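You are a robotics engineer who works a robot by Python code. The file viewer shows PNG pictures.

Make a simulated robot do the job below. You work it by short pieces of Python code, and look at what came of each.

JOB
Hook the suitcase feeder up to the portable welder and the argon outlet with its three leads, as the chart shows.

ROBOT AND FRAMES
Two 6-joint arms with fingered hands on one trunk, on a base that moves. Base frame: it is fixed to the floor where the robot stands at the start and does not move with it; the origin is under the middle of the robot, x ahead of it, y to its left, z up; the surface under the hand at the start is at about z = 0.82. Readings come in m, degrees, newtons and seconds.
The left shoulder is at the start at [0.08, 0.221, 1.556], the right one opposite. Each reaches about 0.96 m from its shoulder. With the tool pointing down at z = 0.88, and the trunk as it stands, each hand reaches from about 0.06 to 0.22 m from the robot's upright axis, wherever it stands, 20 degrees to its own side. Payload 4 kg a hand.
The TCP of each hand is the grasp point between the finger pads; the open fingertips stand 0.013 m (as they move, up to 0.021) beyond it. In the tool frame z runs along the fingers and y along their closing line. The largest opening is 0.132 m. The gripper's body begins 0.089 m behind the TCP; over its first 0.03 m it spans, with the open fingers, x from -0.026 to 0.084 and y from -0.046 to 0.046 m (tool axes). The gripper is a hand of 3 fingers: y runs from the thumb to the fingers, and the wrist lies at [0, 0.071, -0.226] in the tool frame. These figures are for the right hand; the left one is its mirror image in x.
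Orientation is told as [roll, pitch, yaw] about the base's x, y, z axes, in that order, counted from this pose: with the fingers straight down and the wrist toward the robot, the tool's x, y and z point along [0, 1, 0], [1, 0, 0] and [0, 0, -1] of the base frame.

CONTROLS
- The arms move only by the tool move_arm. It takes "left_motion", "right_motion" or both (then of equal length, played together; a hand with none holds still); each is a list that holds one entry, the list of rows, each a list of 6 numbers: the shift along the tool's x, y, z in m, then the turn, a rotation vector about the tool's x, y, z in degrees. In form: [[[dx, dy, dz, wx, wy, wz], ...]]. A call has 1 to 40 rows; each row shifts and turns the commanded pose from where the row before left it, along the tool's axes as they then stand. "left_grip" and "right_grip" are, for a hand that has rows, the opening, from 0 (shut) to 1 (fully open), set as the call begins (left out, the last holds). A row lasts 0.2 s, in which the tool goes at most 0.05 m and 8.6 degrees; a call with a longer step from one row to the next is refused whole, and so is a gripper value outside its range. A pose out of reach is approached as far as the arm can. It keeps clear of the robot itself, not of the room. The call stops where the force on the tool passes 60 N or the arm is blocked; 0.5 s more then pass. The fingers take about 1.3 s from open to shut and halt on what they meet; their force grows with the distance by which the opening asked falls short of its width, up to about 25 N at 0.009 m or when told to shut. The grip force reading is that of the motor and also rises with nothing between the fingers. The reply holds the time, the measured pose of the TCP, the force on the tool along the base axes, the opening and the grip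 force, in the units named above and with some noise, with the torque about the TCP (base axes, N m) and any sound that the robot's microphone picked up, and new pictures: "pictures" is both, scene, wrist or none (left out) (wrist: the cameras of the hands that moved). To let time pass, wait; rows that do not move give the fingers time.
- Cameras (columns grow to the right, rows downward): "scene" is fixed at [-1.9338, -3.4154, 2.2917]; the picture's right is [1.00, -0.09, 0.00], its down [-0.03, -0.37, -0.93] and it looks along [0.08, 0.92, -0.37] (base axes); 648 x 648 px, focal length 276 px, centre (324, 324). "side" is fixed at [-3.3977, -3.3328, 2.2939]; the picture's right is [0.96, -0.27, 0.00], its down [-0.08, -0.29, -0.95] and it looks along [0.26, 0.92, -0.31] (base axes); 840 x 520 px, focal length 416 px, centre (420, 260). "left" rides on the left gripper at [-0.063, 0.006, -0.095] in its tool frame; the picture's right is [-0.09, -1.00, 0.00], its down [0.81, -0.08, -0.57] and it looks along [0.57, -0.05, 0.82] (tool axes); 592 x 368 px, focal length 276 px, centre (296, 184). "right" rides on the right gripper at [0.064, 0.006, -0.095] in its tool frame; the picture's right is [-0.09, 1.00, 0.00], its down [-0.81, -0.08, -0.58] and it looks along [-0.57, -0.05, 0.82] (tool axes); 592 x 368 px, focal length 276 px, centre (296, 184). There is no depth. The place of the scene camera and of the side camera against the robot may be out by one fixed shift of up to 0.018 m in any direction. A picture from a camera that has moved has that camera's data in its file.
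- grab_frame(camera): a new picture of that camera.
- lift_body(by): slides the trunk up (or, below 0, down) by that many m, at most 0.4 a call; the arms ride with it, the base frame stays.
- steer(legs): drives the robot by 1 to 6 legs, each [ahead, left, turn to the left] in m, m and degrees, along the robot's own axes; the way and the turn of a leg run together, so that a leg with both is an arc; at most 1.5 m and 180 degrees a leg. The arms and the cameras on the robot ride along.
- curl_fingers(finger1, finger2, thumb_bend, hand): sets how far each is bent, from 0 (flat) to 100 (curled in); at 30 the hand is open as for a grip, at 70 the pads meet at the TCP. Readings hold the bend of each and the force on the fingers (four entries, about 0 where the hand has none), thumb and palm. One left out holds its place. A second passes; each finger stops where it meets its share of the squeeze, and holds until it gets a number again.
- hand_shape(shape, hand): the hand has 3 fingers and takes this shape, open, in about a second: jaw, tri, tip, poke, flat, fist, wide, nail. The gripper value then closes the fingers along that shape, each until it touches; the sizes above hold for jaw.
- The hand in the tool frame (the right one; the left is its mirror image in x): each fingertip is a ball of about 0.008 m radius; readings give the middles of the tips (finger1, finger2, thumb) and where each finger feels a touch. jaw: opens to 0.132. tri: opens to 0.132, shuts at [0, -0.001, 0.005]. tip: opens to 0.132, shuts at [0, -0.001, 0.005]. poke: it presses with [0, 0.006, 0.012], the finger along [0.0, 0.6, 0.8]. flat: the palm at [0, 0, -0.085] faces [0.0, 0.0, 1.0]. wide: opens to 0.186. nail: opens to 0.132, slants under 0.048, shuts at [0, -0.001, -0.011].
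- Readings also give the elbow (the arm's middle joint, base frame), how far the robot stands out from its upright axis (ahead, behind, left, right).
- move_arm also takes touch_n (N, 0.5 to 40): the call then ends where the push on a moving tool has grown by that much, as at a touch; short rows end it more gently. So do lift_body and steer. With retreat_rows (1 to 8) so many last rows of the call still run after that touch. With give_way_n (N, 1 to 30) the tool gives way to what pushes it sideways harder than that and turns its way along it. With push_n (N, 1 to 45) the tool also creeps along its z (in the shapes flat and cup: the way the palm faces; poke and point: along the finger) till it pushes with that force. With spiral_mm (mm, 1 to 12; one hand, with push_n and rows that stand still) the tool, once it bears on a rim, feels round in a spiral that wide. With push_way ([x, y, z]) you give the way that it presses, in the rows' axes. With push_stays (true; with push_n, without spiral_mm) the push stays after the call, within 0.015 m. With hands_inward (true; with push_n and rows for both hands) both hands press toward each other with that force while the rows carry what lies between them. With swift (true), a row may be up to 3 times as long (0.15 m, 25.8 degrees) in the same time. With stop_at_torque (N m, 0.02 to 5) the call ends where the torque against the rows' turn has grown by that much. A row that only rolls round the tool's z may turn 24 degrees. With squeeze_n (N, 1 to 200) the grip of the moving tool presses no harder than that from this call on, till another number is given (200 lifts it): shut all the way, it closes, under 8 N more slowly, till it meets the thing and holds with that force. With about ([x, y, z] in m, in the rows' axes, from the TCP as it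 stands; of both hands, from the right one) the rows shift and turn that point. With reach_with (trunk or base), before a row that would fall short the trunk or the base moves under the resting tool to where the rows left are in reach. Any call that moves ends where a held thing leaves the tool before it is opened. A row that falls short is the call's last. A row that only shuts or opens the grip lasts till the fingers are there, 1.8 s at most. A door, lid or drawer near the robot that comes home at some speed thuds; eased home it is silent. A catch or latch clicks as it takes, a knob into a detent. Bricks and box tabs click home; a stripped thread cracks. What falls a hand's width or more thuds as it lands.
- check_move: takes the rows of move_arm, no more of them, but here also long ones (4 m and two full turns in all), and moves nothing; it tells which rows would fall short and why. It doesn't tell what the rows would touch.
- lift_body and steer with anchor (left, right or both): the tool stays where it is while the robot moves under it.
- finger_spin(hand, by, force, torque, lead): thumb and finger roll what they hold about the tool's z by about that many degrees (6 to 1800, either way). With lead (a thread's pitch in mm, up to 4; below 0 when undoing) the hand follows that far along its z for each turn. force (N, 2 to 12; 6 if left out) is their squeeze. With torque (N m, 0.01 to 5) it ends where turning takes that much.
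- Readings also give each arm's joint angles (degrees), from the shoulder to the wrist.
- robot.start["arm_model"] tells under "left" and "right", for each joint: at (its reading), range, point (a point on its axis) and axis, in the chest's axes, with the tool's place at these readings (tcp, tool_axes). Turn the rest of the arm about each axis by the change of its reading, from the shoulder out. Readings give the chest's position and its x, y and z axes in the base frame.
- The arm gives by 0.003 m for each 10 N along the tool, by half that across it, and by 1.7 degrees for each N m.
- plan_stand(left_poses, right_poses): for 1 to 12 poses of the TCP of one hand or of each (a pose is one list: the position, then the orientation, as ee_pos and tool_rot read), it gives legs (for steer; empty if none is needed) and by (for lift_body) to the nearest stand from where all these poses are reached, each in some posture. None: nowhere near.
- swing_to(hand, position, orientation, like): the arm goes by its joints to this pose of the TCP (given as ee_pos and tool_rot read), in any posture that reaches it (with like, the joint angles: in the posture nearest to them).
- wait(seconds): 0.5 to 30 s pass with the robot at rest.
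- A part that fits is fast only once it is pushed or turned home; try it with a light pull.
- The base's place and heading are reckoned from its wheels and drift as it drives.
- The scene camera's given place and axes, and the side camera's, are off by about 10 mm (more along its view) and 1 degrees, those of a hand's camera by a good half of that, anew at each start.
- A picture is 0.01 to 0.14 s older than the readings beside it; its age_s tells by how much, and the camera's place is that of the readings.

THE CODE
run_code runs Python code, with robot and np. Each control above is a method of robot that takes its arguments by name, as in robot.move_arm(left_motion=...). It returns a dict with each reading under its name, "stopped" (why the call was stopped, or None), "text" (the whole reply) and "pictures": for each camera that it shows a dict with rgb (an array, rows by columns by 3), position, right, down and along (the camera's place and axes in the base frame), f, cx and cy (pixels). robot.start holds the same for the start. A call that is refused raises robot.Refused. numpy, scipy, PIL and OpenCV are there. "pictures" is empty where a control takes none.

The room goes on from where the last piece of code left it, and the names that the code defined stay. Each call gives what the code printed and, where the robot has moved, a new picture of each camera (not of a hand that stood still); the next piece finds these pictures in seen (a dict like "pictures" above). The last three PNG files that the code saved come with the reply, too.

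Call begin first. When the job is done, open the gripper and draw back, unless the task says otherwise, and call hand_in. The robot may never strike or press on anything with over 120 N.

Request:
begin()

```text
The code runs in /workdir/runs/start0.
time: 0.0
left_ee_pos: [0.4425, 0.5929, 0.9416]
left_tool_rot: [0.0, 0.1, 0.0]
left_contact_force: [0.1, -0.6, -0.7]
left_ft_torque: [0.01, 0.02, 0.0]
left_opening: 0.1316
left_grasp_force: 0.1
left_shape: jaw
left_bend: [30.0, 30.0, 30.0]
left_finger forces: [0.1, 0.0, 0.0, 0.0, 0.0, 0.0]
left_fingertips: [[-0.0118, 0.0737, 0.0042], [0.0115, 0.074, 0.0058], [0.0002, -0.0748, 0.0033]]
left_joint angles: [40.9, 33.3, 0.0, 47.2, -26.6, -110.6, -43.6]
left_elbow: [0.2584, 0.3738, 1.2613]
right_ee_pos: [0.5685, -0.3983, 0.9425]
right_tool_rot: [0.0, 0.0, 0.0]
right_contact_force: [-0.1, 0.6, 0.5]
right_ft_torque: [-0.01, -0.01, 0.0]
right_opening: 0.1318
right_grasp_force: 0.1
right_shape: jaw
right_bend: [30.0, 30.0, 30.0]
right_finger forces: [0.0, 0.1, 0.0, 0.0, 0.0, 0.0]
right_fingertips: [[0.0121, 0.0742, 0.0056], [-0.0115, 0.0743, 0.0051], [-0.0005, -0.0747, 0.0044]]
right_joint angles: [17.7, 37.5, 0.0, 39.9, -12.5, -115.4, -19.2]
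right_elbow: [0.3247, -0.301, 1.2825]
trunk travel left (down, up): [-0.809, 0.031]
robot x, y, heading: [0.0009, 0.0007, -0.1]
stands out: [0.703, 0.29, 0.648, 0.448]
chest position: [0.004, 0.0024, 1.5559]
chest axes: [[1.0, 0.0, -0.003], [0.0, 1.0, -0.0005], [0.003, 0.0005, 1.0]]
at 0 s; pictures: scene, right, left, side
```

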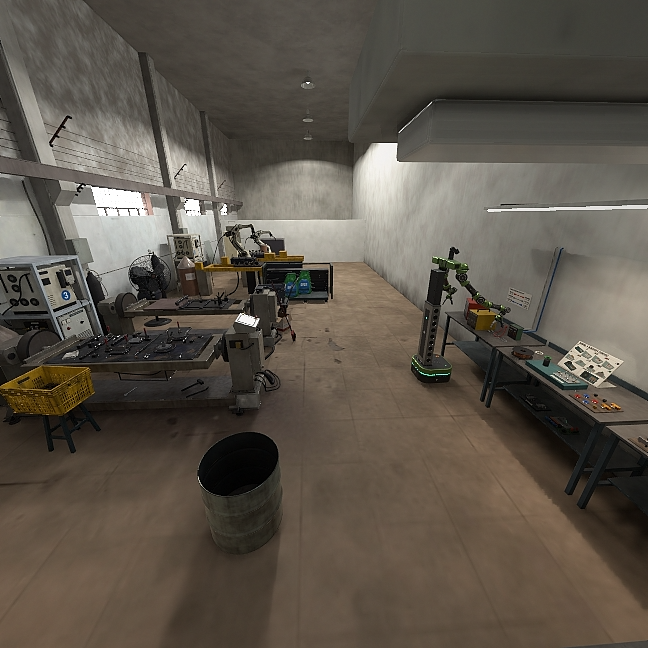

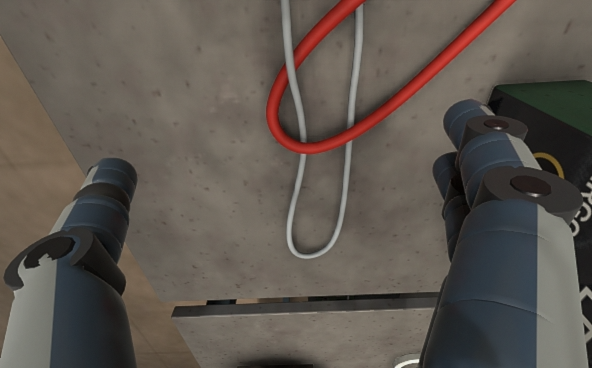

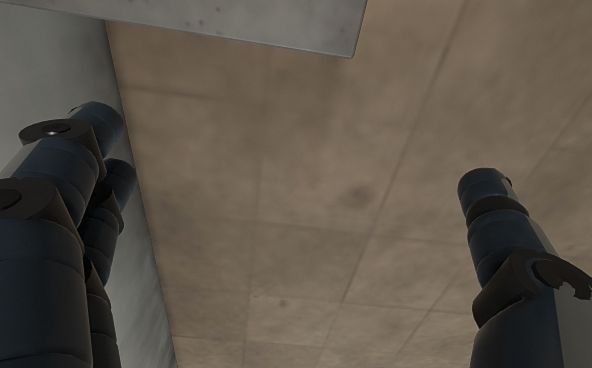

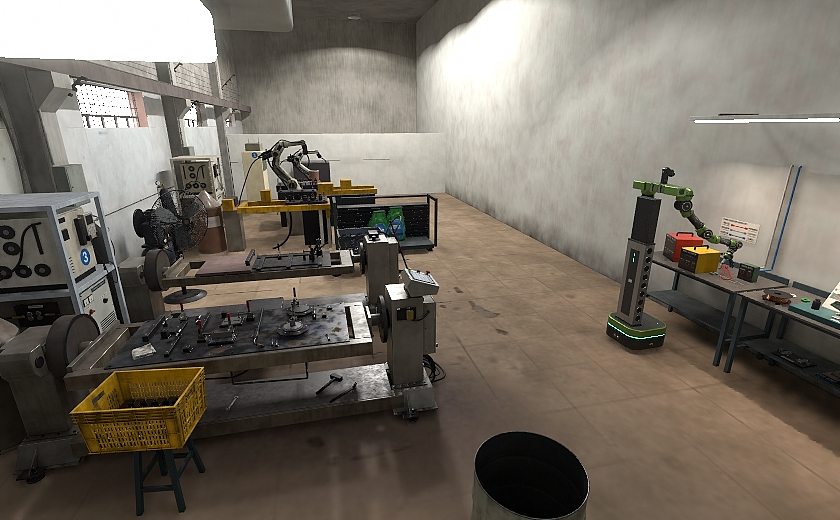

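```python
import numpy as np, cv2, json
from PIL import Image
s=robot.start
for k,v in s.items():
    if k not in('pictures','text'): print(k,v)
for c,p in s['pictures'].items():
    print(c,{k:v for k,v in p.items() if k!='rgb'})
im=Image.fromarray(s['pictures']['side']['rgb']).crop((620,150,840,340)).resize((1100,950),Image.LANCZOS); im.save('a.png')
im=Image.fromarray(s['pictures']['scene']['rgb']).crop((400,230,600,420)).resize((1000,950),Image.LANCZOS); im.save('b.png')
```

```text
stopped None
time 0.0
left_ee_pos [0.4425, 0.5929, 0.9416]
left_tool_rot [0.0, 0.1, 0.0]
left_contact_force [0.1, -0.6, -0.7]
left_ft_torque [0.01, 0.02, 0.0]
left_opening 0.1316
left_grasp_force 0.1
left_shape jaw
left_bend [30.0, 30.0, 30.0]
left_finger forces [0.1, 0.0, 0.0, 0.0, 0.0, 0.0]
left_fingertips [[-0.0118, 0.0737, 0.0042], [0.0115, 0.074, 0.0058], [0.0002, -0.0748, 0.0033]]
left_joint angles [40.9, 33.3, 0.0, 47.2, -26.6, -110.6, -43.6]
left_elbow [0.2584, 0.3738, 1.2613]
right_ee_pos [0.5685, -0.3983, 0.9425]
right_tool_rot [0.0, 0.0, 0.0]
right_contact_force [-0.1, 0.6, 0.5]
right_ft_torque [-0.01, -0.01, 0.0]
right_opening 0.1318
right_grasp_force 0.1
right_shape jaw
right_bend [30.0, 30.0, 30.0]
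right_finger forces [0.0, 0.1, 0.0, 0.0, 0.0, 0.0]
right_fingertips [[0.0121, 0.0742, 0.0056], [-0.0115, 0.0743, 0.0051], [-0.0005, -0.0747, 0.0044]]
right_joint angles [17.7, 37.5, 0.0, 39.9, -12.5, -115.4, -19.2]
right_elbow [0.3247, -0.301, 1.2825]
trunk travel left (down, up) [-0.809, 0.031]
robot x, y, heading [0.0009, 0.0007, -0.1]
stands out [0.703, 0.29, 0.648, 0.448]
chest position [0.004, 0.0024, 1.5559]
chest axes [[1.0, 0.0, -0.003], [0.0, 1.0, -0.0005], [0.003, 0.0005, 1.0]]
arm_model {'left': {'at': [40.88, 33.26, 0.0, 47.23, -26.62, -110.58, -43.59], 'range': [[-107.0, 107.0], [-66.0, 124.0], [0.0, 0.0], [2.0, 147.0], [-164.0, 164.0], [-115.0, 115.0], [-172.0, 172.0]], 'point': [[0.075, 0.22, 0.1041], [0.0753, 0.22, 0.0005], [0.1222, 0.2605, -0.0934], [0.2557, 0.3756, -0.2916], [0.3327, 0.4421, -0.3469], [0.5062, 0.5923, -0.3847], [0.4615, 0.5923, -0.4385]], 'axis': [[-0.003, -0.0005, 1.0], [0.6545, -0.7561, 0.0016], [0.0, 0.0, 0.0], [0.6545, -0.7561, 0.0016], [-0.7462, -0.6456, 0.1626], [0.5305, -0.7241, -0.4408], [0.6389, -0.0003, 0.7693]], 'slides': [False, False, False, False, False, False, False], 'tcp': [0.4367, 0.5924, -0.6107], 'tool_axes': [[0.0, 1.0, 0.0004], [1.0, 0.0, 0.0051], [0.0051, 0.0004, -1.0]]}, 'right': {'at': [17.75, 37.51, 0.0, 39.88, -12.5, -115.38, -19.22], 'range': [[-107.0, 107.0], [-66.0, 124.0], [0.0, 0.0], [2.0, 147.0], [-164.0, 164.0], [-115.0, 115.0], [-172.0, 172.0]], 'point': [[0.075, -0.2217, 0.1039], [0.0753, -0.2216, 0.0003], [0.1408, -0.2425, -0.0888], [0.3223, -0.3003, -0.2734], [0.4163, -0.3303, -0.334], [0.6326, -0.3994, -0.3842], [0.5879, -0.3994, -0.438]], 'axis': [[0.003, 0.0005, -1.0], [-0.3049, -0.9524, -0.0014], [0.0, 0.0, 0.0], [-0.3049, -0.9524, -0.0014], [0.9301, -0.2974, -0.2157], [-0.2533, -0.9443, 0.2099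], [-0.6391, 0.0005, -0.7691]], 'slides': [False, False, False, False, False, False, False], 'tcp': [0.563, -0.3993, -0.6102], 'tool_axes': [[0.0001, 1.0, 0.0005], [1.0, -0.0001, 0.0048], [0.0048, 0.0005, -1.0]]}}
scene {'position': array([-1.9338, -3.4154,  2.2917]), 'right': array([ 0.9961, -0.0884,  0.    ]), 'down': array([-0.033 , -0.3722, -0.9276]), 'along': array([ 0.082 ,  0.9239, -0.3737]), 'f': 275.9, 'cx': 324.0, 'cy': 324.0, 'age_s': 0.03}
right {'position': array([ 0.575 , -0.3351,  1.0378]), 'right': array([ 9.956e-01, -9.380e-02, -6.000e-04]), 'down': array([-0.0764, -0.8144,  0.5753]), 'along': array([-0.0544, -0.5727, -0.8179]), 'f': 276.0, 'cx': 296.0, 'cy': 184.0, 'age_s': 0.042}
left {'position': array([0.4472, 0.5284, 1.0357]), 'right': array([-0.9956, -0.0942,  0.0013]), 'down': array([-0.0764,  0.8148,  0.5747]), 'along': array([-0.0552,  0.572 , -0.8184]), 'f': 276.0, 'cx': 296.0, 'cy': 184.0, 'age_s': 0.024}
side {'position': array([-3.3977, -3.3328,  2.2939]), 'right': array([ 0.9626, -0.2709,  0.    ]), 'down': array([-0.083 , -0.2949, -0.9519]), 'along': array([ 0.2578,  0.9163, -0.3064]), 'f': 415.7, 'cx': 420.0, 'cy': 260.0, 'age_s': 0.047}
at 0 s; pictures: a.png, b.png
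```

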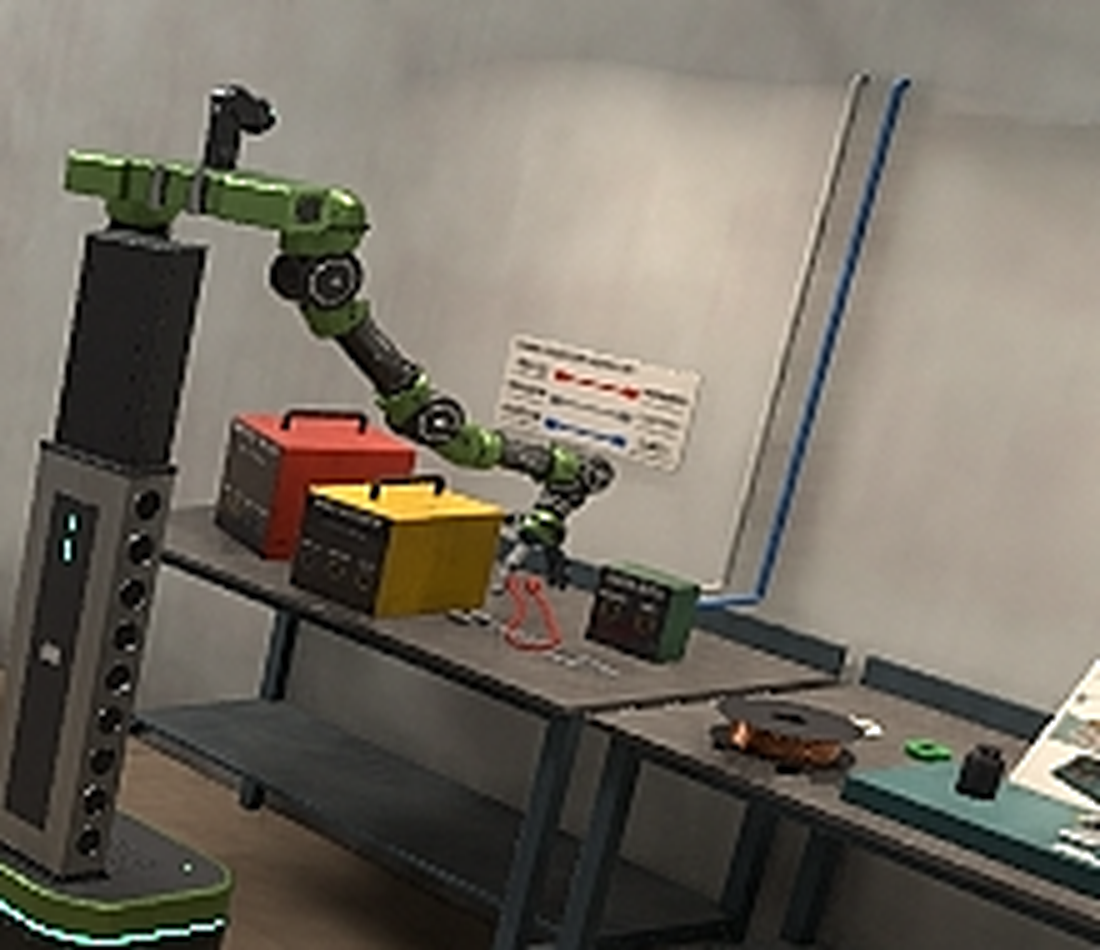

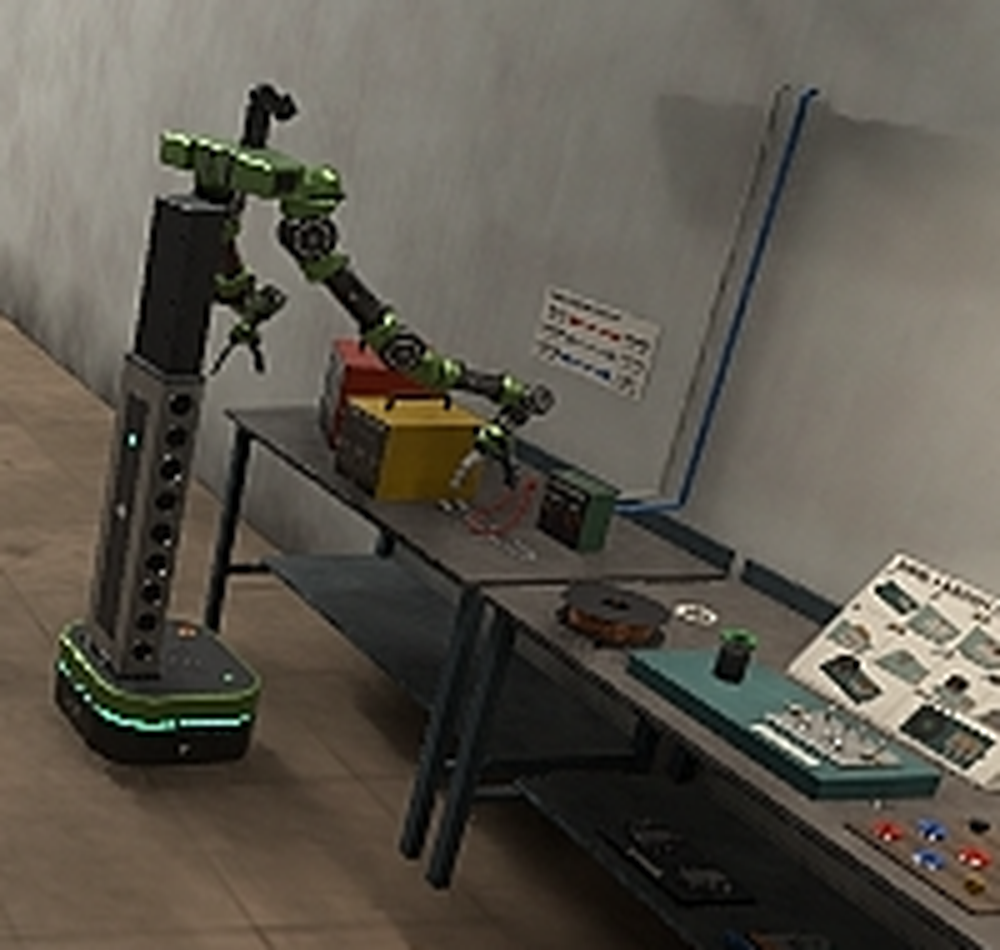

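```python
helpers = r'''
import numpy as np, cv2, time, pickle
from PIL import Image, ImageDraw
from scipy.spatial.transform import Rotation as Rot, Slerp
np.set_printoptions(precision=4, suppress=True, linewidth=160)
R0=np.array([[0,1,0],[1,0,0],[0,0,-1.]]).T
def rpy2R(r): return Rot.from_euler('xyz',r,degrees=True).as_matrix()@R0
def R2rpy(R): return Rot.from_matrix(R@R0.T).as_euler('xyz',degrees=True)
def nrm(v):
    v=np.array(v,float); return v/np.linalg.norm(v)
def Rzy(z,y):
    z=nrm(z); y=np.array(y,float); y=nrm(y-z*(y@z)); return np.array([np.cross(y,z),y,z]).T
def Rzx(z,x):
    z=nrm(z); x=np.array(x,float); x=nrm(x-z*(x@z)); return np.array([x,np.cross(z,x),z]).T
def rotv(a,d): return Rot.from_rotvec(nrm(a)*np.radians(d)).as_matrix()
ST={'r':robot.start}
def upd(r):
    ST['r']=r; return r
def pose(h,r=None):
    r=r or ST['r']; return np.array(r[h+'_ee_pos']), rpy2R(r[h+'_tool_rot'])
def brief(h,r=None):
    r=r or ST['r']
    print(h,'t',r['time'],'pos',r[h+'_ee_pos'],'rot',r[h+'_tool_rot'],'F',r[h+'_contact_force'],'T',r[h+'_ft_torque'],'open',r[h+'_opening'],'gf',r[h+'_grasp_force'],'q',r[h+'_joint angles'],'stopped',r['stopped'])
    extra=[k for k in r if 'sound' in k or 'hear' in k]
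    for k in extra: print('   ',k,r[k])
def rows_to(p0,Ra,p1,Rb,step=0.04,ang=7.5,nmin=1):
    p0=np.array(p0,float);p1=np.array(p1,float)
    rv=Rot.from_matrix(Ra.T@Rb).as_rotvec()
    n=max(nmin,int(np.ceil(np.linalg.norm(p1-p0)/step)),int(np.ceil(np.degrees(np.linalg.norm(rv))/ang)))
    rows=[];R=Ra.copy()
    for i in range(n):
        d=R.T@(p1-p0)/n
        rows.append([float(x) for x in list(d)+list(np.degrees(rv)/n)])
        R=R@Rot.from_rotvec(rv/n).as_matrix()
    return rows
def mv(h,rows,grip=None,**kw):
    a={h+'_motion':[rows]}
    if grip is not None: a[h+'_grip']=float(grip)
    return upd(robot.move_arm(**a,**kw))
def goto(h,p,R=None,step=0.04,ang=7.5,grip=None,quiet=False,nmin=1,**kw):
    p0,Ra=pose(h)
    if R is None: R=Ra
    rows=rows_to(p0,Ra,p,R,step,ang,nmin)
    for i in range(0,len(rows),40):
        r=mv(h,rows[i:i+40],grip,**kw)
        if r['stopped']: break
    if not quiet: brief(h)
    return r
def chk(h,p,R,p0=None,Ra=None):
    pp,RR=pose(h)
    rows=rows_to(pp,RR,p,R,0.05,8.5)
    if len(rows)>40: rows=rows_to(pp,RR,p,R,0.2,30)
    return robot.check_move(**{h+'_motion':[rows]})['text']
PICS={}
def grab(c,name=None):
    r=robot.grab_frame(camera=c)
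    p=r['pictures'][c] if 'pictures' in r else r
    if name: PICS[name]=p
    return p
def ray(p,u,v):
    d=p['along']+p['right']*(u-p['cx'])/p['f']+p['down']*(v-p['cy'])/p['f']
    return np.array(p['position']),nrm(d)
def onz(p,u,v,z):
    o,d=ray(p,u,v); return o+d*(z-o[2])/d[2]
def onplane(p,u,v,p0,n):
    o,d=ray(p,u,v); return o+d*((np.array(p0)-o)@n)/(d@n)
def proj(p,X):
    d=np.array(X)-p['position']; z=d@p['along']
    return np.stack([p['cx']+p['f']*(d@p['right'])/z,p['cy']+p['f']*(d@p['down'])/z],-1)
def tri(obs):
    A=np.zeros((3,3));b=np.zeros(3)
    for p,u,v in obs:
        o,d=ray(p,u,v);M=np.eye(3)-np.outer(d,d);A+=M;b+=M@o
    X=np.linalg.solve(A,b)
    return X,[np.round(proj(p,X)-np.array([u,v]),1) for p,u,v in obs]
def show(p,fn,box=None,s=2,grid=0,pts=None,gain=1.0):
    rgb=p['rgb']
    if gain!=1.0: rgb=(255*(rgb/255.)**(1/gain)).astype(np.uint8)
    im=Image.fromarray(rgb)
    if box is None: box=(0,0,im.width,im.height)
    im=im.crop(box).resize((int((box[2]-box[0])*s),int((box[3]-box[1])*s)),Image.BICUBIC)
    d=ImageDraw.Draw(im)
    if grid:
        for x in range((box[0]//grid+1)*grid,box[2],grid):
            X=(x-box[0])*s; d.line([(X,0),(X,8)],fill=(0,255,255)); d.text((X+2,8),str(x),fill=(0,255,255))
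            for y in range((box[1]//grid+1)*grid,box[3],grid):
                Y=(y-box[1])*s; d.point([(X,Y),(X+1,Y),(X-1,Y),(X,Y+1),(X,Y-1)],fill=(0,255,255))
        for y in range((box[1]//grid+1)*grid,box[3],grid):
            Y=(y-box[1])*s; d.line([(0,Y),(8,Y)],fill=(0,255,255)); d.text((10,Y-5),str(y),fill=(0,255,255))
    if pts is not None:
        for q in pts:
            X=(q[0]-box[0])*s;Y=(q[1]-box[1])*s
            d.line([(X-5,Y),(X+5,Y)],fill=(255,0,255));d.line([(X,Y-5),(X,Y+5)],fill=(255,0,255))
    im.save(fn)
CAM={'right':(np.array([0.064,0.006,-0.095]),np.array([[-0.09,1,0],[-0.81,-0.08,-0.58],[-0.57,-0.05,0.82]]).T),
     'left':(np.array([-0.063,0.006,-0.095]),np.array([[-0.09,-1,0],[0.81,-0.08,-0.57],[0.57,-0.05,0.82]]).T)}
for h in ('left','right'):
    _p,_R=pose(h,robot.start); _c=robot.start['pictures'][h]
    M=_R.T@np.array([_c['right'],_c['down'],_c['along']]).T
    U,_,Vt=np.linalg.svd(M); CAM[h]=(CAM[h][0],U@Vt)
def campose(h,cpos,target,down=(0,0,-1)):
    a=nrm(np.array(target,float)-cpos); d=np.array(down,float); d=nrm(d-a*(d@a)); r=np.cross(d,a)
    R=np.array([r,d,a]).T@CAM[h][1].T
    return np.array(cpos)-R@CAM[h][0],R
# kinematics
AM=robot.start['arm_model']
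def chest(r=None):
    r=r or ST['r']; return np.array(r['chest position']),np.array(r['chest axes']).T
def fkc(h,q):
    m=AM[h];R=np.eye(3);t=np.zeros(3);pts=[];axs=[]
    for i in range(7):
        a=np.array(m['axis'][i]);pt=np.array(m['point'][i])
        pts.append(R@pt+t);axs.append(R@a)
        if np.linalg.norm(a)<.5: continue
        Ri=Rot.from_rotvec(nrm(a)*np.radians(q[i]-m['at'][i])).as_matrix()
        t=t+R@(pt-Ri@pt);R=R@Ri
    Rt=R@np.array(m['tool_axes']).T
    U,_,Vt=np.linalg.svd(Rt)
    return R@np.array(m['tcp'])+t,U@Vt,np.array(pts),np.array(axs)
def fk(h,q,ch=None):
    cp,cR=ch or chest();p,R,pts,_=fkc(h,q); return cR@p+cp,cR@R,pts@cR.T+cp
IDX=[0,1,3,4,5,6]
def ik(h,p,R,q0,ch=None,it=60):
    cp,cR=ch or chest();p=cR.T@(np.array(p)-cp);R=cR.T@R
    q=np.array(q0,float);rg=np.array(AM[h]['range'])
    for k in range(it):
        pp,RR,pts,axs=fkc(h,q)
        e=np.r_[p-pp,0.3*Rot.from_matrix(R@RR.T).as_rotvec()]
        if np.linalg.norm(e)<2e-4: break
        J=np.array([np.r_[np.cross(axs[i],pp-pts[i]),0.3*axs[i]] for i in IDX]).T
        dq=np.degrees(J.T@np.linalg.solve(J@J.T+1e-4*np.eye(6),e))
        dq*=min(1,25/np.abs(dq).max())
        q[IDX]+=dq;q=np.clip(q,rg[:,0],rg[:,1])
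    return q,np.linalg.norm(e)
def iks(h,p,R,ch=None,n=14):
    rg=np.array(AM[h]['range']);rs=np.random.RandomState(0);out=[]
    for k in range(n):
        q0=rg[:,0]+(rg[:,1]-rg[:,0])*(0.15+0.7*rs.rand(7))
        q,e=ik(h,p,R,q0,ch)
        if e<1e-3 and not any(np.abs(q-o).max()<3 for o in out): out.append(q)
    return [np.round(o) for o in out]
def qnow(h): return np.array(ST['r'][h+'_joint angles'],float)
'''
open('helpers.py','w').write(helpers)
exec(helpers)
for h in ('left','right'): print(fk(h,qnow(h))[0], CAM[h][1].T)
S=robot.start['pictures']
# rough triangulation from fixed cams
def sd(x,y): return (S['side'],620+x/5,150+y/5)
def sc(x,y): return (S['scene'],400+x/5,230+y/5)
for n,a,b in [('yellow front right bottom',(376,616),(376,498)),('yellow back right top',(503,511),(492,420)),('green front right bottom',(663,661),(584,551)),('table front right',(572,712),(474,584)),('chart tl',(514,336),(548,286)),('chart br',(675,470),(641,400)),('yellow fr top',(392,521),(388,428))]:
    print(n,tri([sd(*a),sc(*b)]))
for n,a in [('yellow front right bottom',(376,616)),('yellow front left bottom',(291,581)),('yellow back right bottom',(485,603)),('red front right bottom',(268,557)),('red front left bottom',(216,524)),('green front right bottom',(663,661)),('green fl',(586,638)),('table front right',(572,712))]:
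    print(n,onz(*sd(*a),0.82))
p,R=pose('right')
goto('right',p+[-0.05,0,0.25])
```

```text
[0.4389 0.5947 0.9438] [[-0.0942 -0.9956  0.0004]
 [ 0.8148 -0.0774 -0.5745]
 [ 0.572  -0.0538  0.8185]]
[ 0.5653 -0.3968  0.9442] [[-0.0938  0.9956  0.0006]
 [-0.8144 -0.0764 -0.5753]
 [-0.5727 -0.0544  0.8179]]
yellow front right bottom (array([ 0.3062, -0.3144,  0.8933]), [array([0.1, 0.4]), array([ 0. , -0.3])])
yellow back right top (array([ 0.5729, -0.3157,  1.0953]), [array([-0., -0.]), array([0. , 0.1])])
green front right bottom (array([ 0.6158, -0.6533,  0.8892]), [array([0.1, 0.5]), array([-0. , -0.3])])
table front right (array([ 0.2768, -0.751 ,  0.8636]), [array([0.1, 0.3]), array([-0. , -0.2])])
chart tl (array([ 0.8649, -0.0326,  1.3713]), [array([0. , 0.4]), array([ 0. , -0.3])])
chart br (array([ 0.8781, -0.4087,  1.1771]), [array([0. , 0.5]), array([ 0. , -0.3])])
yellow fr top (array([ 0.2962, -0.3142,  1.0895]), [array([0.1, 0.7]), array([ 0. , -0.5])])
yellow front right bottom [ 0.5097 -0.1471  0.82  ]
yellow front left bottom [0.5305 0.086  0.82  ]
yellow back right bottom [ 0.8074 -0.1448  0.82  ]
red front right bottom [0.6238 0.2378 0.82  ]
red front left bottom [0.7163 0.4784 0.82  ]
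green front right bottom [ 0.8253 -0.5115  0.82  ]
green fl [ 0.8059 -0.3693  0.82  ]
table front right [ 0.395  -0.6668  0.82  ]
right t 0.7 pos [0.5693, -0.3987, 0.9446] rot [-0.1, 0.0, 0.0] F [0.5, 0.4, -0.7] T [0.01, -0.02, -0.02] open 0.1318 gf 0.0 q [17.7, 37.5, 0.0, 40.1, -12.6, -115.7, -19.3] stopped None
at 1 s; pictures: scene, side
```

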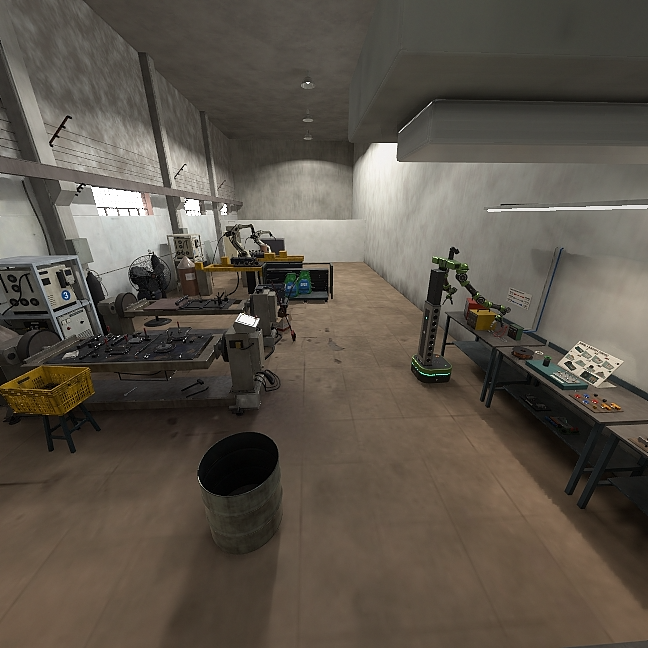

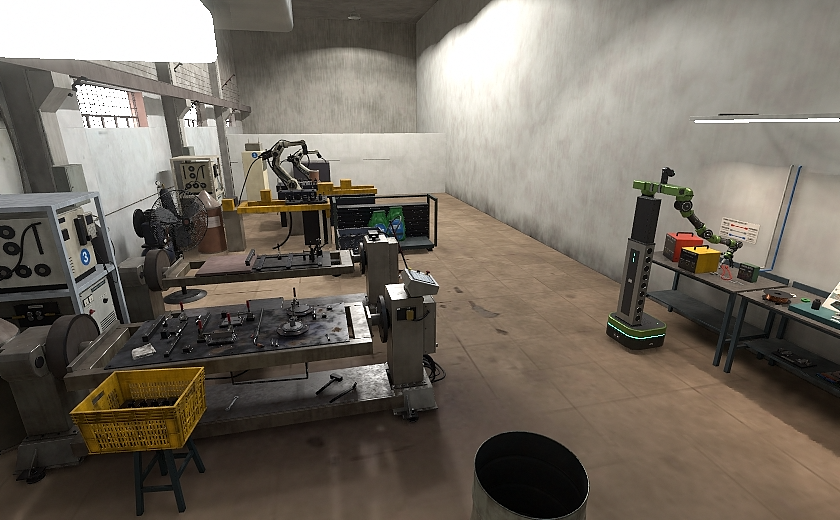

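```python
print(ST['r']['text'])
p,R=pose('right')
for pos,rpy in [([0.5,-0.4,1.15],[0,0,0]),([0.5,-0.4,1.15],[0,-30,0]),([0.5,-0.4,1.15],[0,-60,0]),([0.5,-0.4,1.15],[0,-90,0]),([0.5,-0.4,0.9],[0,0,0]),([0.5,-0.4,0.85],[0,0,0]),([0.7,-0.3,0.85],[0,0,0]),([0.7,-0.3,0.85],[0,-30,0])]:
    print(pos,rpy,iks('right',pos,rpy2R(rpy)))
print(chk('right',[0.5,-0.4,1.15],rpy2R([0,-45,0])))
```

```text
time: 0.7
left_ee_pos: [0.4426, 0.5926, 0.9414]
left_tool_rot: [-0.1, 0.1, 0.0]
left_contact_force: [0.1, -1.2, -0.8]
left_ft_torque: [0.01, 0.0, -0.01]
left_opening: 0.1316
left_grasp_force: 0.1
left_shape: jaw
left_bend: [30.0, 30.0, 30.0]
left_finger forces: [0.0, 0.0, 0.0, 0.0, 0.1, 0.1]
left_fingertips: [[-0.0118, 0.0737, 0.0042], [0.0115, 0.074, 0.0058], [0.0002, -0.0748, 0.0033]]
left_joint angles: [40.8, 33.3, 0.0, 47.1, -26.6, -110.6, -43.6]
left_elbow: [0.2598, 0.376, 1.2643]
right_ee_pos: [0.5693, -0.3987, 0.9446]
right_tool_rot: [-0.1, 0.0, 0.0]
right_contact_force: [0.5, 0.4, -0.7]
right_ft_torque: [0.01, -0.02, -0.02]
right_opening: 0.1318
right_grasp_force: 0.0
right_shape: jaw
right_bend: [30.0, 30.0, 30.0]
right_finger forces: [0.1, 0.0, 0.1, 0.1, 0.0, 0.0]
right_fingertips: [[0.0121, 0.0742, 0.0056], [-0.0115, 0.0743, 0.0051], [-0.0005, -0.0747, 0.0044]]
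right_joint angles: [17.7, 37.5, 0.0, 40.1, -12.6, -115.7, -19.3]
right_elbow: [0.3247, -0.301, 1.2825]
right hand out of reach, approached as far as the arm can: row 1 (row 1: joint 5 at its end (1 is at the shoulder); short by 0.035 m and 0.0 degrees)
right joints allow a turn about the tool's z of: [0.0, -150.0]
trunk travel left (down, up): [-0.809, 0.031]
robot x, y, heading: [0.0009, 0.0007, -0.1]
stands out: [0.703, 0.29, 0.648, 0.448]
chest position: [0.004, 0.0024, 1.5559]
chest axes: [[1.0, 0.0, -0.003], [0.0, 1.0, -0.0005], [0.003, 0.0005, 1.0]]
[0.5, -0.4, 1.15] [0, 0, 0] []
[0.5, -0.4, 1.15] [0, -30, 0] []
[0.5, -0.4, 1.15] [0, -60, 0] [array([  35.,   -5.,    0.,  126.,   12., -104.,  -30.])]
[0.5, -0.4, 1.15] [0, -90, 0] [array([ 43., -17.,   0., 119.,  35., -65., -47.]), array([  43.,  -17.,    0.,  119., -145.,   65.,  133.])]
[0.5, -0.4, 0.9] [0, 0, 0] []
[0.5, -0.4, 0.85] [0, 0, 0] [array([  20.,   32.,    0.,   32.,  -13., -102.,  -19.])]
[0.7, -0.3, 0.85] [0, 0, 0] []
[0.7, -0.3, 0.85] [0, -30, 0] []
right hand would fall short: row 1, 2, 3, 4, 5, 6 (row 1: joint 5 at its end (1 is at the shoulder); short by 0.037 m and 8.0 degrees; no clear posture reaches the last pose from here; it does with the base -0.141 m ahead and 0.141 to the left; it does with the tool turned by [8.0, -11.0, 7.0] degrees about the base axes; with reach_with the robot looks for a place from which the rows are in reach)
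right fingertips at the last pose, as now bent (base frame): [[0.555, -0.388, 1.199], [0.555, -0.412, 1.199], [0.449, -0.4, 1.095]]
at 1 s; pictures: scene, side
```

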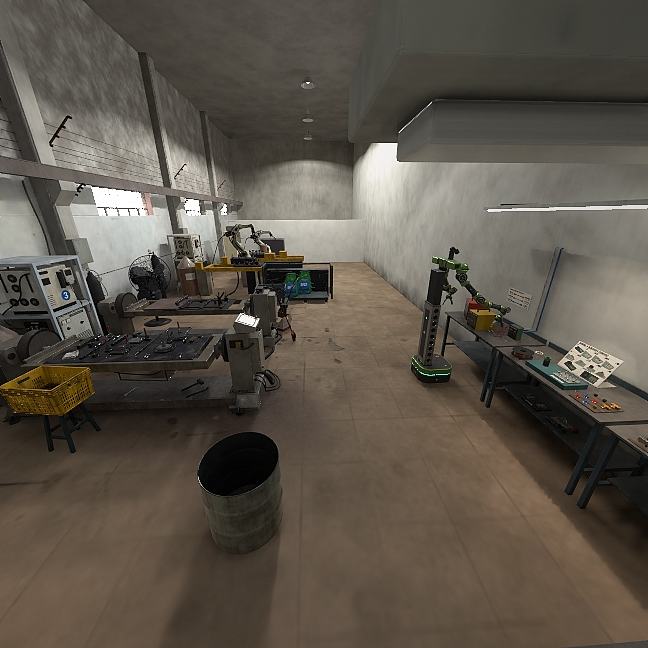

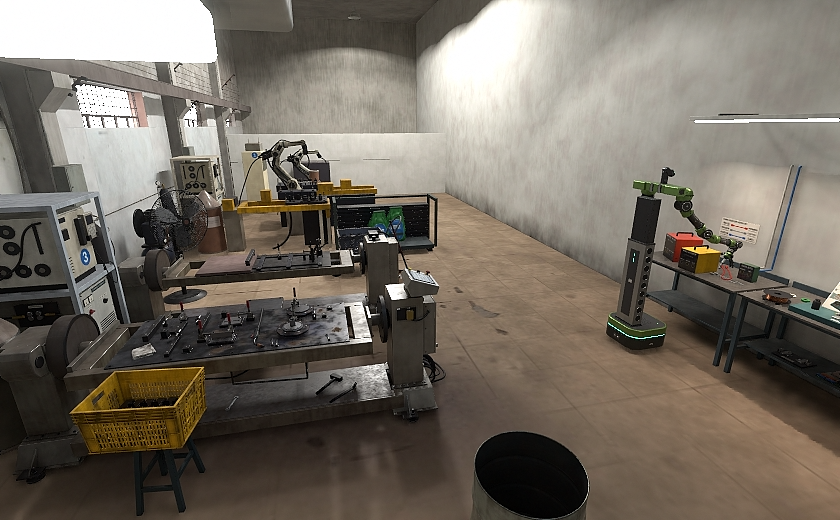

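```python
h2=r'''
def _rot(a,t): 
    K=np.array([[0,-a[2],a[1]],[a[2],0,-a[0]],[-a[1],a[0],0]]); return np.eye(3)+np.sin(t)*K+(1-np.cos(t))*K@K
def _sp1(a,u,v):
    u=u-a*(a@u);v=v-a*(a@v); return np.arctan2(a@np.cross(u,v),u@v)
def _sp2(a1,a2,u,v):
    c=a1@a2;al=(c*(a2@u)-a1@v)/(c*c-1);be=(c*(a1@v)-a2@u)/(c*c-1);x=np.cross(a1,a2)
    g2=(u@u-al*al-be*be-2*al*be*c)/(x@x)
    if g2<-1e-3: return []
    out=[]
    for s in (1,-1):
        z=al*a1+be*a2+s*np.sqrt(max(g2,0))*x
        out.append((_sp1(a1,z,v),_sp1(a2,u,z)))
    return out
KM={}
for h in ('left','right'):
    m=AM[h];P=np.array(m['point']);A=np.array([nrm(a) if np.linalg.norm(a)>.5 else a for a in m['axis']],float)
    Rt=np.array(m['tool_axes']).T;U,_,Vt=np.linalg.svd(Rt);Rt=U@Vt
    KM[h]=dict(P=P,A=A,Rt=Rt,wt=Rt.T@(P[5]-m['tcp']),at=np.array(m['at']),rg=np.array(m['range']))
def aik(h,p,R,ch=None,lim=True):
    cp,cR=ch or chest();p=cR.T@(np.array(p,float)-cp);R=cR.T@R
    k=KM[h];P,A=k['P'],k['A'];W=p+R@k['wt'];S=P[1];E=P[3];W0=P[5]
    d=np.linalg.norm(W-S);u=W0-E;v=S-E;l1=np.linalg.norm(v);l2=np.linalg.norm(u)
    c=(l1*l1+l2*l2-d*d)/(2*l1*l2)
    if abs(c)>1: return []
    t0=_sp1(A[3],u,v);out=[]
    for t4 in (t0+np.arccos(c),t0-np.arccos(c)):
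        t4=(t4+np.pi)%(2*np.pi)-np.pi
        R4=_rot(A[3],t4);w=E+R4@u-S
        for t1,t2 in _sp2(A[0],A[1],w,W-S):
            Ra=_rot(A[0],t1)@_rot(A[1],t2)@R4
            Rw=Ra.T@R@k['Rt'].T
            for t5,t6 in _sp2(A[4],A[5],A[6],Rw@A[6]):
                Rr=(_rot(A[4],t5)@_rot(A[5],t6)).T@Rw
                t7=_sp1(A[6],A[5],Rr@A[5])
                q=k['at']+np.degrees([t1,t2,0,t4,t5,t6,t7]);q=(q+180)%360-180
                if not lim or margin(h,q)>-1: out.append(q)
    return out
def margin(h,q):
    rg=KM[h]['rg'];return min((q-rg[:,0])[IDX].min(),(rg[:,1]-q)[IDX].min())
def sols(h,p,R,ch=None): return [np.round(q).astype(int).tolist() for q in aik(h,p,R,ch)]
def pathq(h,wps,q0=None,ch=None,start=None,verbose=True):
    """follow straight segments; return joint list and least margin"""
    q=qnow(h) if q0 is None else np.array(q0,float);p0,Ra=start or pose(h);Q=[];mm=999;jump=0
    for j,(p1,Rb) in enumerate(wps):
        p1=np.array(p1,float);rv=Rot.from_matrix(Ra.T@Rb).as_rotvec()
        n=max(1,int(np.linalg.norm(p1-p0)/0.02),int(np.degrees(np.linalg.norm(rv))/4));sm=999
        for i in range(1,n+1):
            s=aik(h,p0+(p1-p0)*i/n,Ra@Rot.from_rotvec(rv*i/n).as_matrix(),ch,lim=False)
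            if not s:
                if verbose: print('seg',j,'out of reach at',i,'/',n)
                return None,-999
            qn=min(s,key=lambda x:np.abs(x-q).sum());jump=max(jump,np.abs(qn-q).max());q=qn;Q.append(q);sm=min(sm,margin(h,q))
        mm=min(mm,sm)
        if verbose: print('seg',j,'end q',np.round(q),'margin %.0f'%sm,'maxjump %.0f'%jump)
        p0,Ra=p1,Rb
    return Q,(mm if jump<60 else -500)
'''
open('h2.py','w').write(h2);exec(h2)
p,R=pose('right');print(sols('right',p,R))
for z in (0.85,1.0,1.15):
  for yaw in (0,-45,-90,-135,180,135,90,45):
    print(z,yaw,sols('right',[0.6,-0.35,z],rpy2R([0,0,yaw])))
```

```text
[[18, 39, 0, 37, -12, -114, -19]]
0.85 0 []
0.85 -45 []
0.85 -90 []
0.85 -135 [[21, 26, 0, 42, 44, -58, 94], [21, 26, 0, 42, -136, 58, -86]]
0.85 180 [[16, 18, 0, 55, 18, -36, 153], [16, 18, 0, 55, -162, 36, -27]]
0.85 135 [[10, 20, 0, 52, -33, -43, -126], [10, 20, 0, 52, 147, 43, 54]]
0.85 90 [[7, 33, 0, 31, -44, -66, -77], [7, 33, 0, 31, 136, 66, 103]]
0.85 45 []
1.0 0 []
1.0 -45 []
1.0 -90 [[21, 29, 0, 64, 39, -106, 75], [21, 29, 0, 64, -141, 106, -105]]
1.0 -135 [[21, 19, 0, 79, 36, -81, 114], [21, 19, 0, 79, -144, 81, -66]]
1.0 180 [[16, 14, 0, 87, 12, -62, 162]]
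1.0 135 [[10, 15, 0, 85, -24, -67, -142], [10, 15, 0, 85, 156, 67, 38]]
1.0 90 [[7, 23, 0, 74, -40, -91, -99], [7, 23, 0, 74, 140, 91, 81]]
1.0 45 [[8, 33, 0, 58, -34, -113, -60], [8, 33, 0, 58, 146, 113, 120]]
1.15 0 []
1.15 -45 []
1.15 -90 []
1.15 -135 [[21, 25, 0, 96, 37, -100, 127], [21, 25, 0, 96, -143, 100, -53]]
1.15 180 [[16, 20, 0, 104, 10, -85, 167]]
1.15 135 [[10, 21, 0, 102, -22, -89, -151], [10, 21, 0, 102, 158, 89, 29]]
1.15 90 [[7, 28, 0, 92, -42, -108, -114], [7, 28, 0, 92, 138, 108, 66]]
1.15 45 []
at 1 s; pictures: none, as the robot has not moved
```

```python
p,R=pose('right')
w=[(p+[0,0,0.0],rpy2R([0,0,45])),(p+[-0.02,0,0.04],rpy2R([0,0,90])),([0.5,-0.4,1.15],rpy2R([0,-25,0])@R0.T@rpy2R([0,0,90]))]
Q,m=pathq('right',w)
if m>-1.5:
    for a,b in w: goto('right',a,b)
```

```text
seg 0 end q [  13.   30.    0.   53.  -34. -104.  -61.] margin 1 maxjump 4
seg 1 end q [  13.   16.    0.   81.  -39.  -87. -105.] margin 12 maxjump 4
seg 2 end q [  19.    1.    0.  125.  -30.  -90. -110.] margin 22 maxjump 7
right t 2.8 pos [0.5696, -0.3982, 0.9446] rot [0.2, -0.1, 45.2] F [0.2, -0.1, 0.3] T [0.02, 0.01, -0.01] open 0.1318 gf 0.1 q [13.5, 29.1, 0.0, 54.6, -34.2, -104.3, -61.2] stopped None
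right t 5.3 pos [0.5485, -0.3954, 0.985] rot [0.1, 0.1, 90.0] F [-0.6, 0.7, -0.5] T [-0.01, 0.02, 0.0] open 0.1318 gf 0.0 q [12.8, 14.9, 0.0, 82.9, -38.8, -87.9, -104.8] stopped None
right t 6.9 pos [0.4957, -0.4031, 1.1514] rot [-24.9, 0.0, 89.8] F [0.3, -0.7, 0.6] T [-0.02, 0.03, -0.05] open 0.1318 gf 0.0 q [19.4, 0.4, 0.0, 126.6, -30.0, -90.1, -110.2] stopped None
at 7 s; pictures: scene, right, side
```

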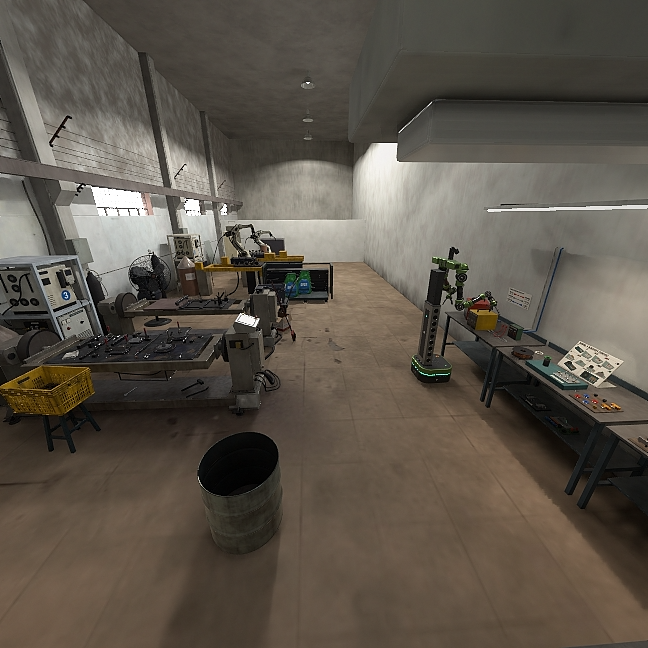

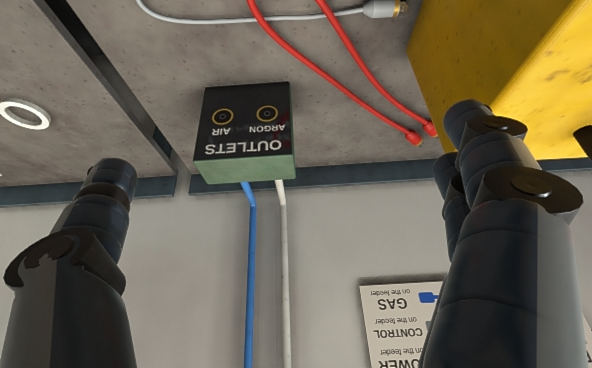

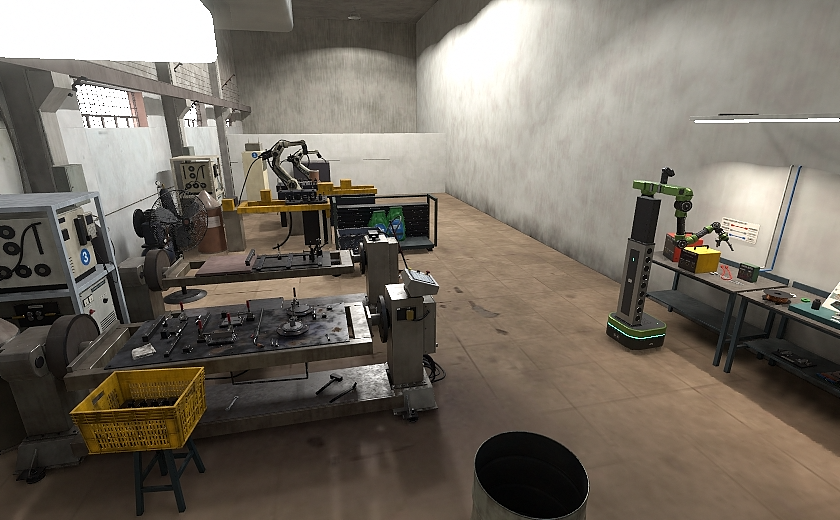

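```python
PICS['o1']=seen['right']
p=seen['right']
for n,uv in [('green fl bottom',(290,82)),('green fr bottom',(205,87)),('yellow br',(445,150)),('grey plug',(385,9)),('red plug1',(413,138)),('red2',(430,128)),('table back',(300,165))]:
    print(n,onz(p,*uv,0.82))
print(tri([(p,360,285),(S['side'],620+675/5,150+470/5)]))
pp,R=campose('right',np.array([0.52,-0.28,1.25]),[1.08,-0.08,1.2],down=(0,0,1))
print(pp,R2rpy(R),R)
Q,m=pathq('right',[(pp,R)])
```

```text
green fl bottom [ 0.7192 -0.4212  0.82  ]
green fr bottom [ 0.7121 -0.5683  0.82  ]
yellow br [ 0.9621 -0.072   0.82  ]
grey plug [ 0.6143 -0.2796  0.82  ]
red plug1 [ 0.9046 -0.1632  0.82  ]
red2 [ 0.8748 -0.1355  0.82  ]
table back [ 0.9759 -0.4235  0.82  ]
(array([ 1.0236, -0.3091,  1.125 ]), [array([2.6, 9. ]), array([-0.3,  1.8])])
[ 0.6274 -0.2415  1.2383] [-49.95     4.1035 113.139 ] [[-0.5702 -0.392   0.722 ]
 [-0.3032  0.9172  0.2585]
 [-0.7635 -0.0716 -0.6418]]
seg 0 end q [   3.    5.    0.  125.  -22.  -70. -103.] margin 19 maxjump 2
at 7 s; pictures: none, as the robot has not moved
```

```python
goto('right',pp,R)
p=grab('right','chart1')
Image.fromarray(p['rgb'][::-1,::-1]).resize((1480,920),Image.BICUBIC).save('a.png')
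```

```text
right t 8.9 pos [0.6264, -0.2419, 1.2374] rot [-50.3, 4.2, 113.2] F [-0.1, 0.4, 0.6] T [0.02, 0.01, 0.0] open 0.1318 gf 0.2 q [2.6, 4.5, 0.0, 125.7, -22.1, -69.7, -102.5] stopped None
at 9 s; pictures: scene, right, side, a.png
```

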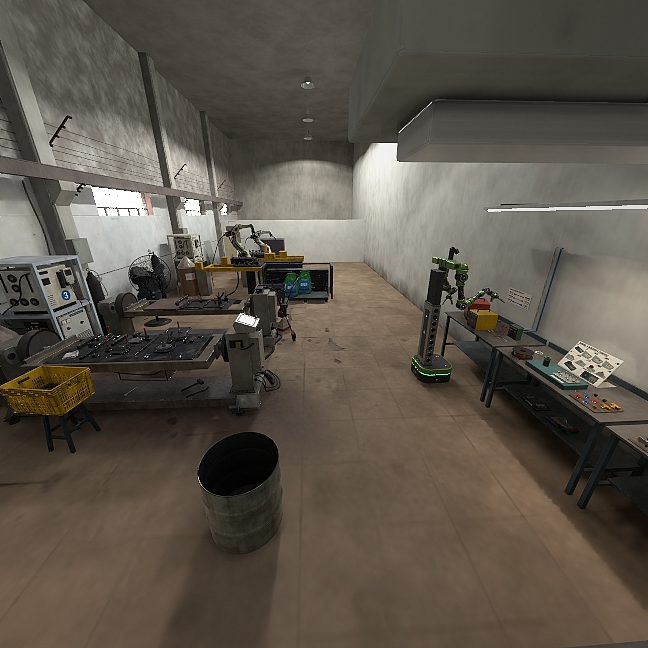

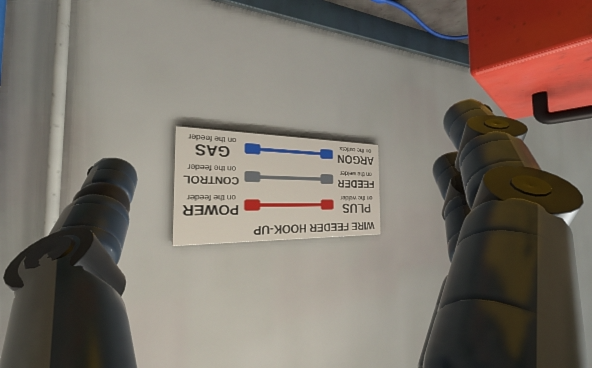

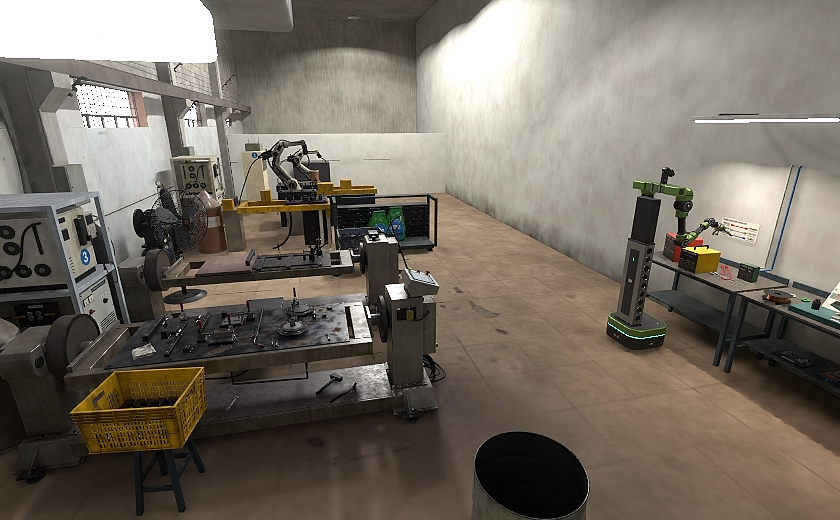

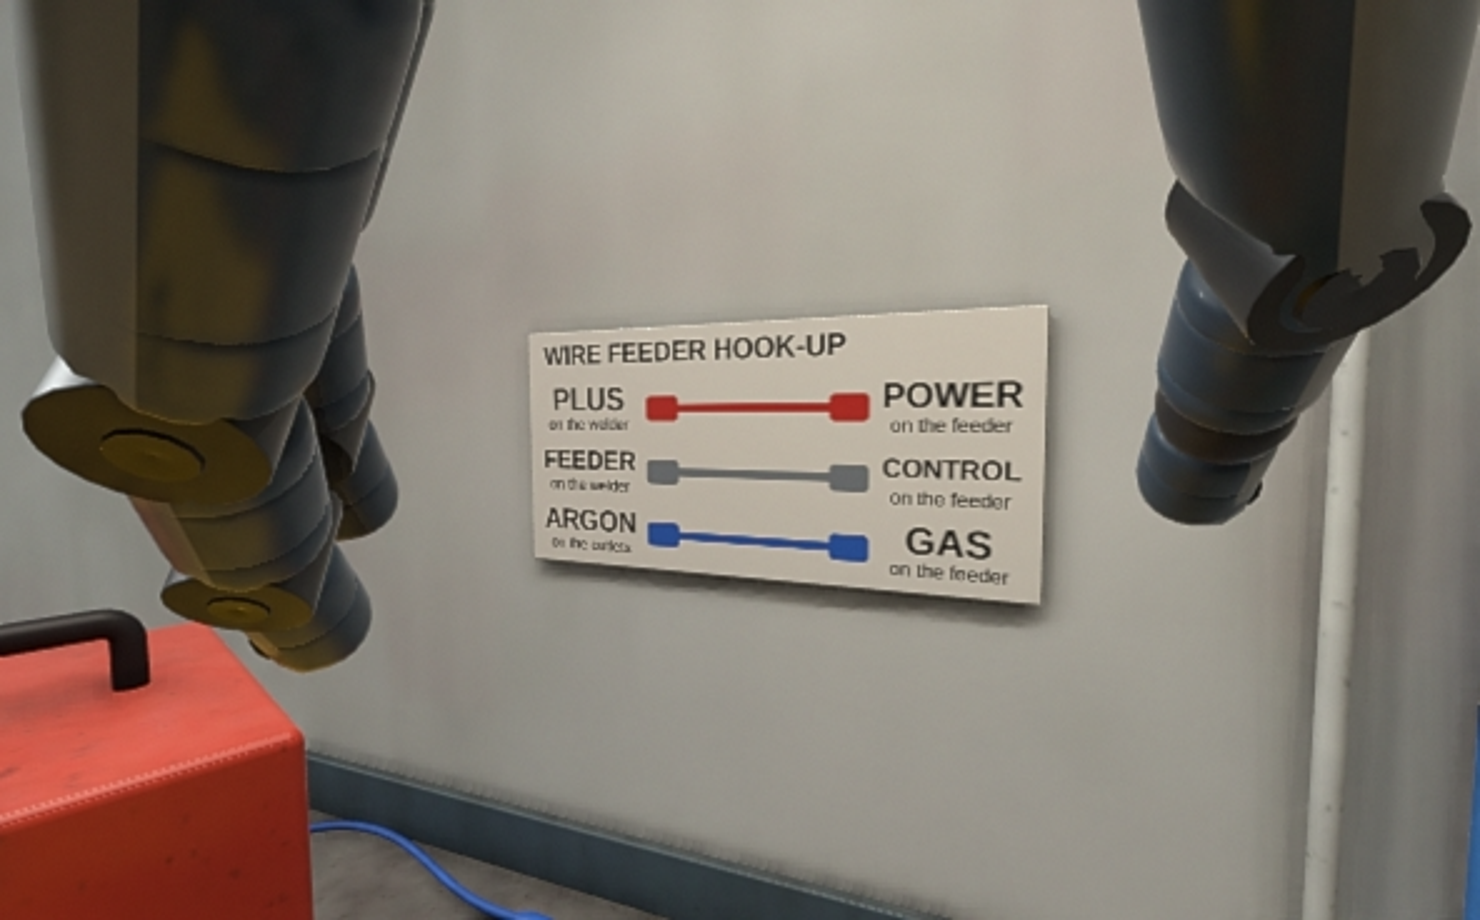

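```python
def look(h,cpos,tgt,down=(0,0,1),name=None,run=True,mmin=2):
    pp,R=campose(h,np.array(cpos,float),tgt,down)
    print('tcp',pp,'rpy',R2rpy(R))
    Q,m=pathq(h,[(pp,R)])
    if run and m>mmin:
        goto(h,pp,R)
        if name: return grab(h,name)
    else: print('NOT RUN',m)
def up(p,fn,s=2,flip=True,gain=1.0):
    rgb=p['rgb'][::-1,::-1] if flip else p['rgb']
    if gain!=1.0: rgb=(255*(rgb/255.)**(1/gain)).astype(np.uint8)
    Image.fromarray(rgb).resize((int(rgb.shape[1]*s),int(rgb.shape[0]*s)),Image.BICUBIC).save(fn)
for c,t in [([0.6,-0.15,1.35],[0.9,0.0,0.82]),([0.7,-0.1,1.35],[0.95,0.05,0.82]),([0.75,-0.1,1.3],[0.95,0.05,0.82])]:
    look('right',c,t,run=False)
```

```text
tcp [ 0.6532 -0.1233  1.252 ] rpy [  2.7773  -0.2946 121.9389]
seg 0 end q [ -16.   41.    0.   86.  -42. -111. -128.] margin 4 maxjump 5
NOT RUN 3.778105980926142
tcp [ 0.7458 -0.0724  1.2485] rpy [  6.2749  -0.6228 126.3096]
seg 0 end q [ -19.   60.    0.   48.  -39.  -97. -119.] margin 16 maxjump 12
NOT RUN 15.588675120056763
tcp [ 0.7909 -0.0693  1.1973] rpy [  7.5721  -0.744  132.2003]
seg 0 out of reach at 15 / 15
NOT RUN -999
at 9 s; pictures: none, as the robot has not moved
```

```python
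p=look('right',[0.58,-0.17,1.33],[0.92,-0.05,0.82],name='top1'); up(p,'a.png')
p=look('right',[0.7,-0.08,1.35],[0.95,0.1,0.82],name='top2'); up(p,'b.png')
```

```text
tcp [ 0.6408 -0.1485  1.2352] rpy [ -0.1414  -0.0197 114.8219]
seg 0 end q [ -14.   37.    0.   91.  -43. -112. -123.] margin 3 maxjump 5
right t 11.0 pos [0.6429, -0.1458, 1.2328] rot [0.1, 0.3, 114.9] F [0.9, -0.4, 0.0] T [0.0, -0.01, 0.03] open 0.1318 gf 0.0 q [-14.7, 36.6, 0.0, 91.7, -43.5, -112.5, -123.3] stopped None
tcp [ 0.7453 -0.0473  1.2498] rpy [  4.9285  -0.4967 131.1129]
seg 0 end q [ -20.   59.    0.   50.  -38.  -96. -121.] margin 5 maxjump 8
right t 13.2 pos [0.7448, -0.0463, 1.2541] rot [4.9, -0.5, 130.8] F [-0.3, -0.7, 0.9] T [0.0, 0.02, 0.0] open 0.1318 gf 0.1 q [-20.7, 58.7, 0.0, 52.5, -38.6, -97.3, -121.9] stopped None
at 13 s; pictures: scene, right, side, a.png, b.png
```

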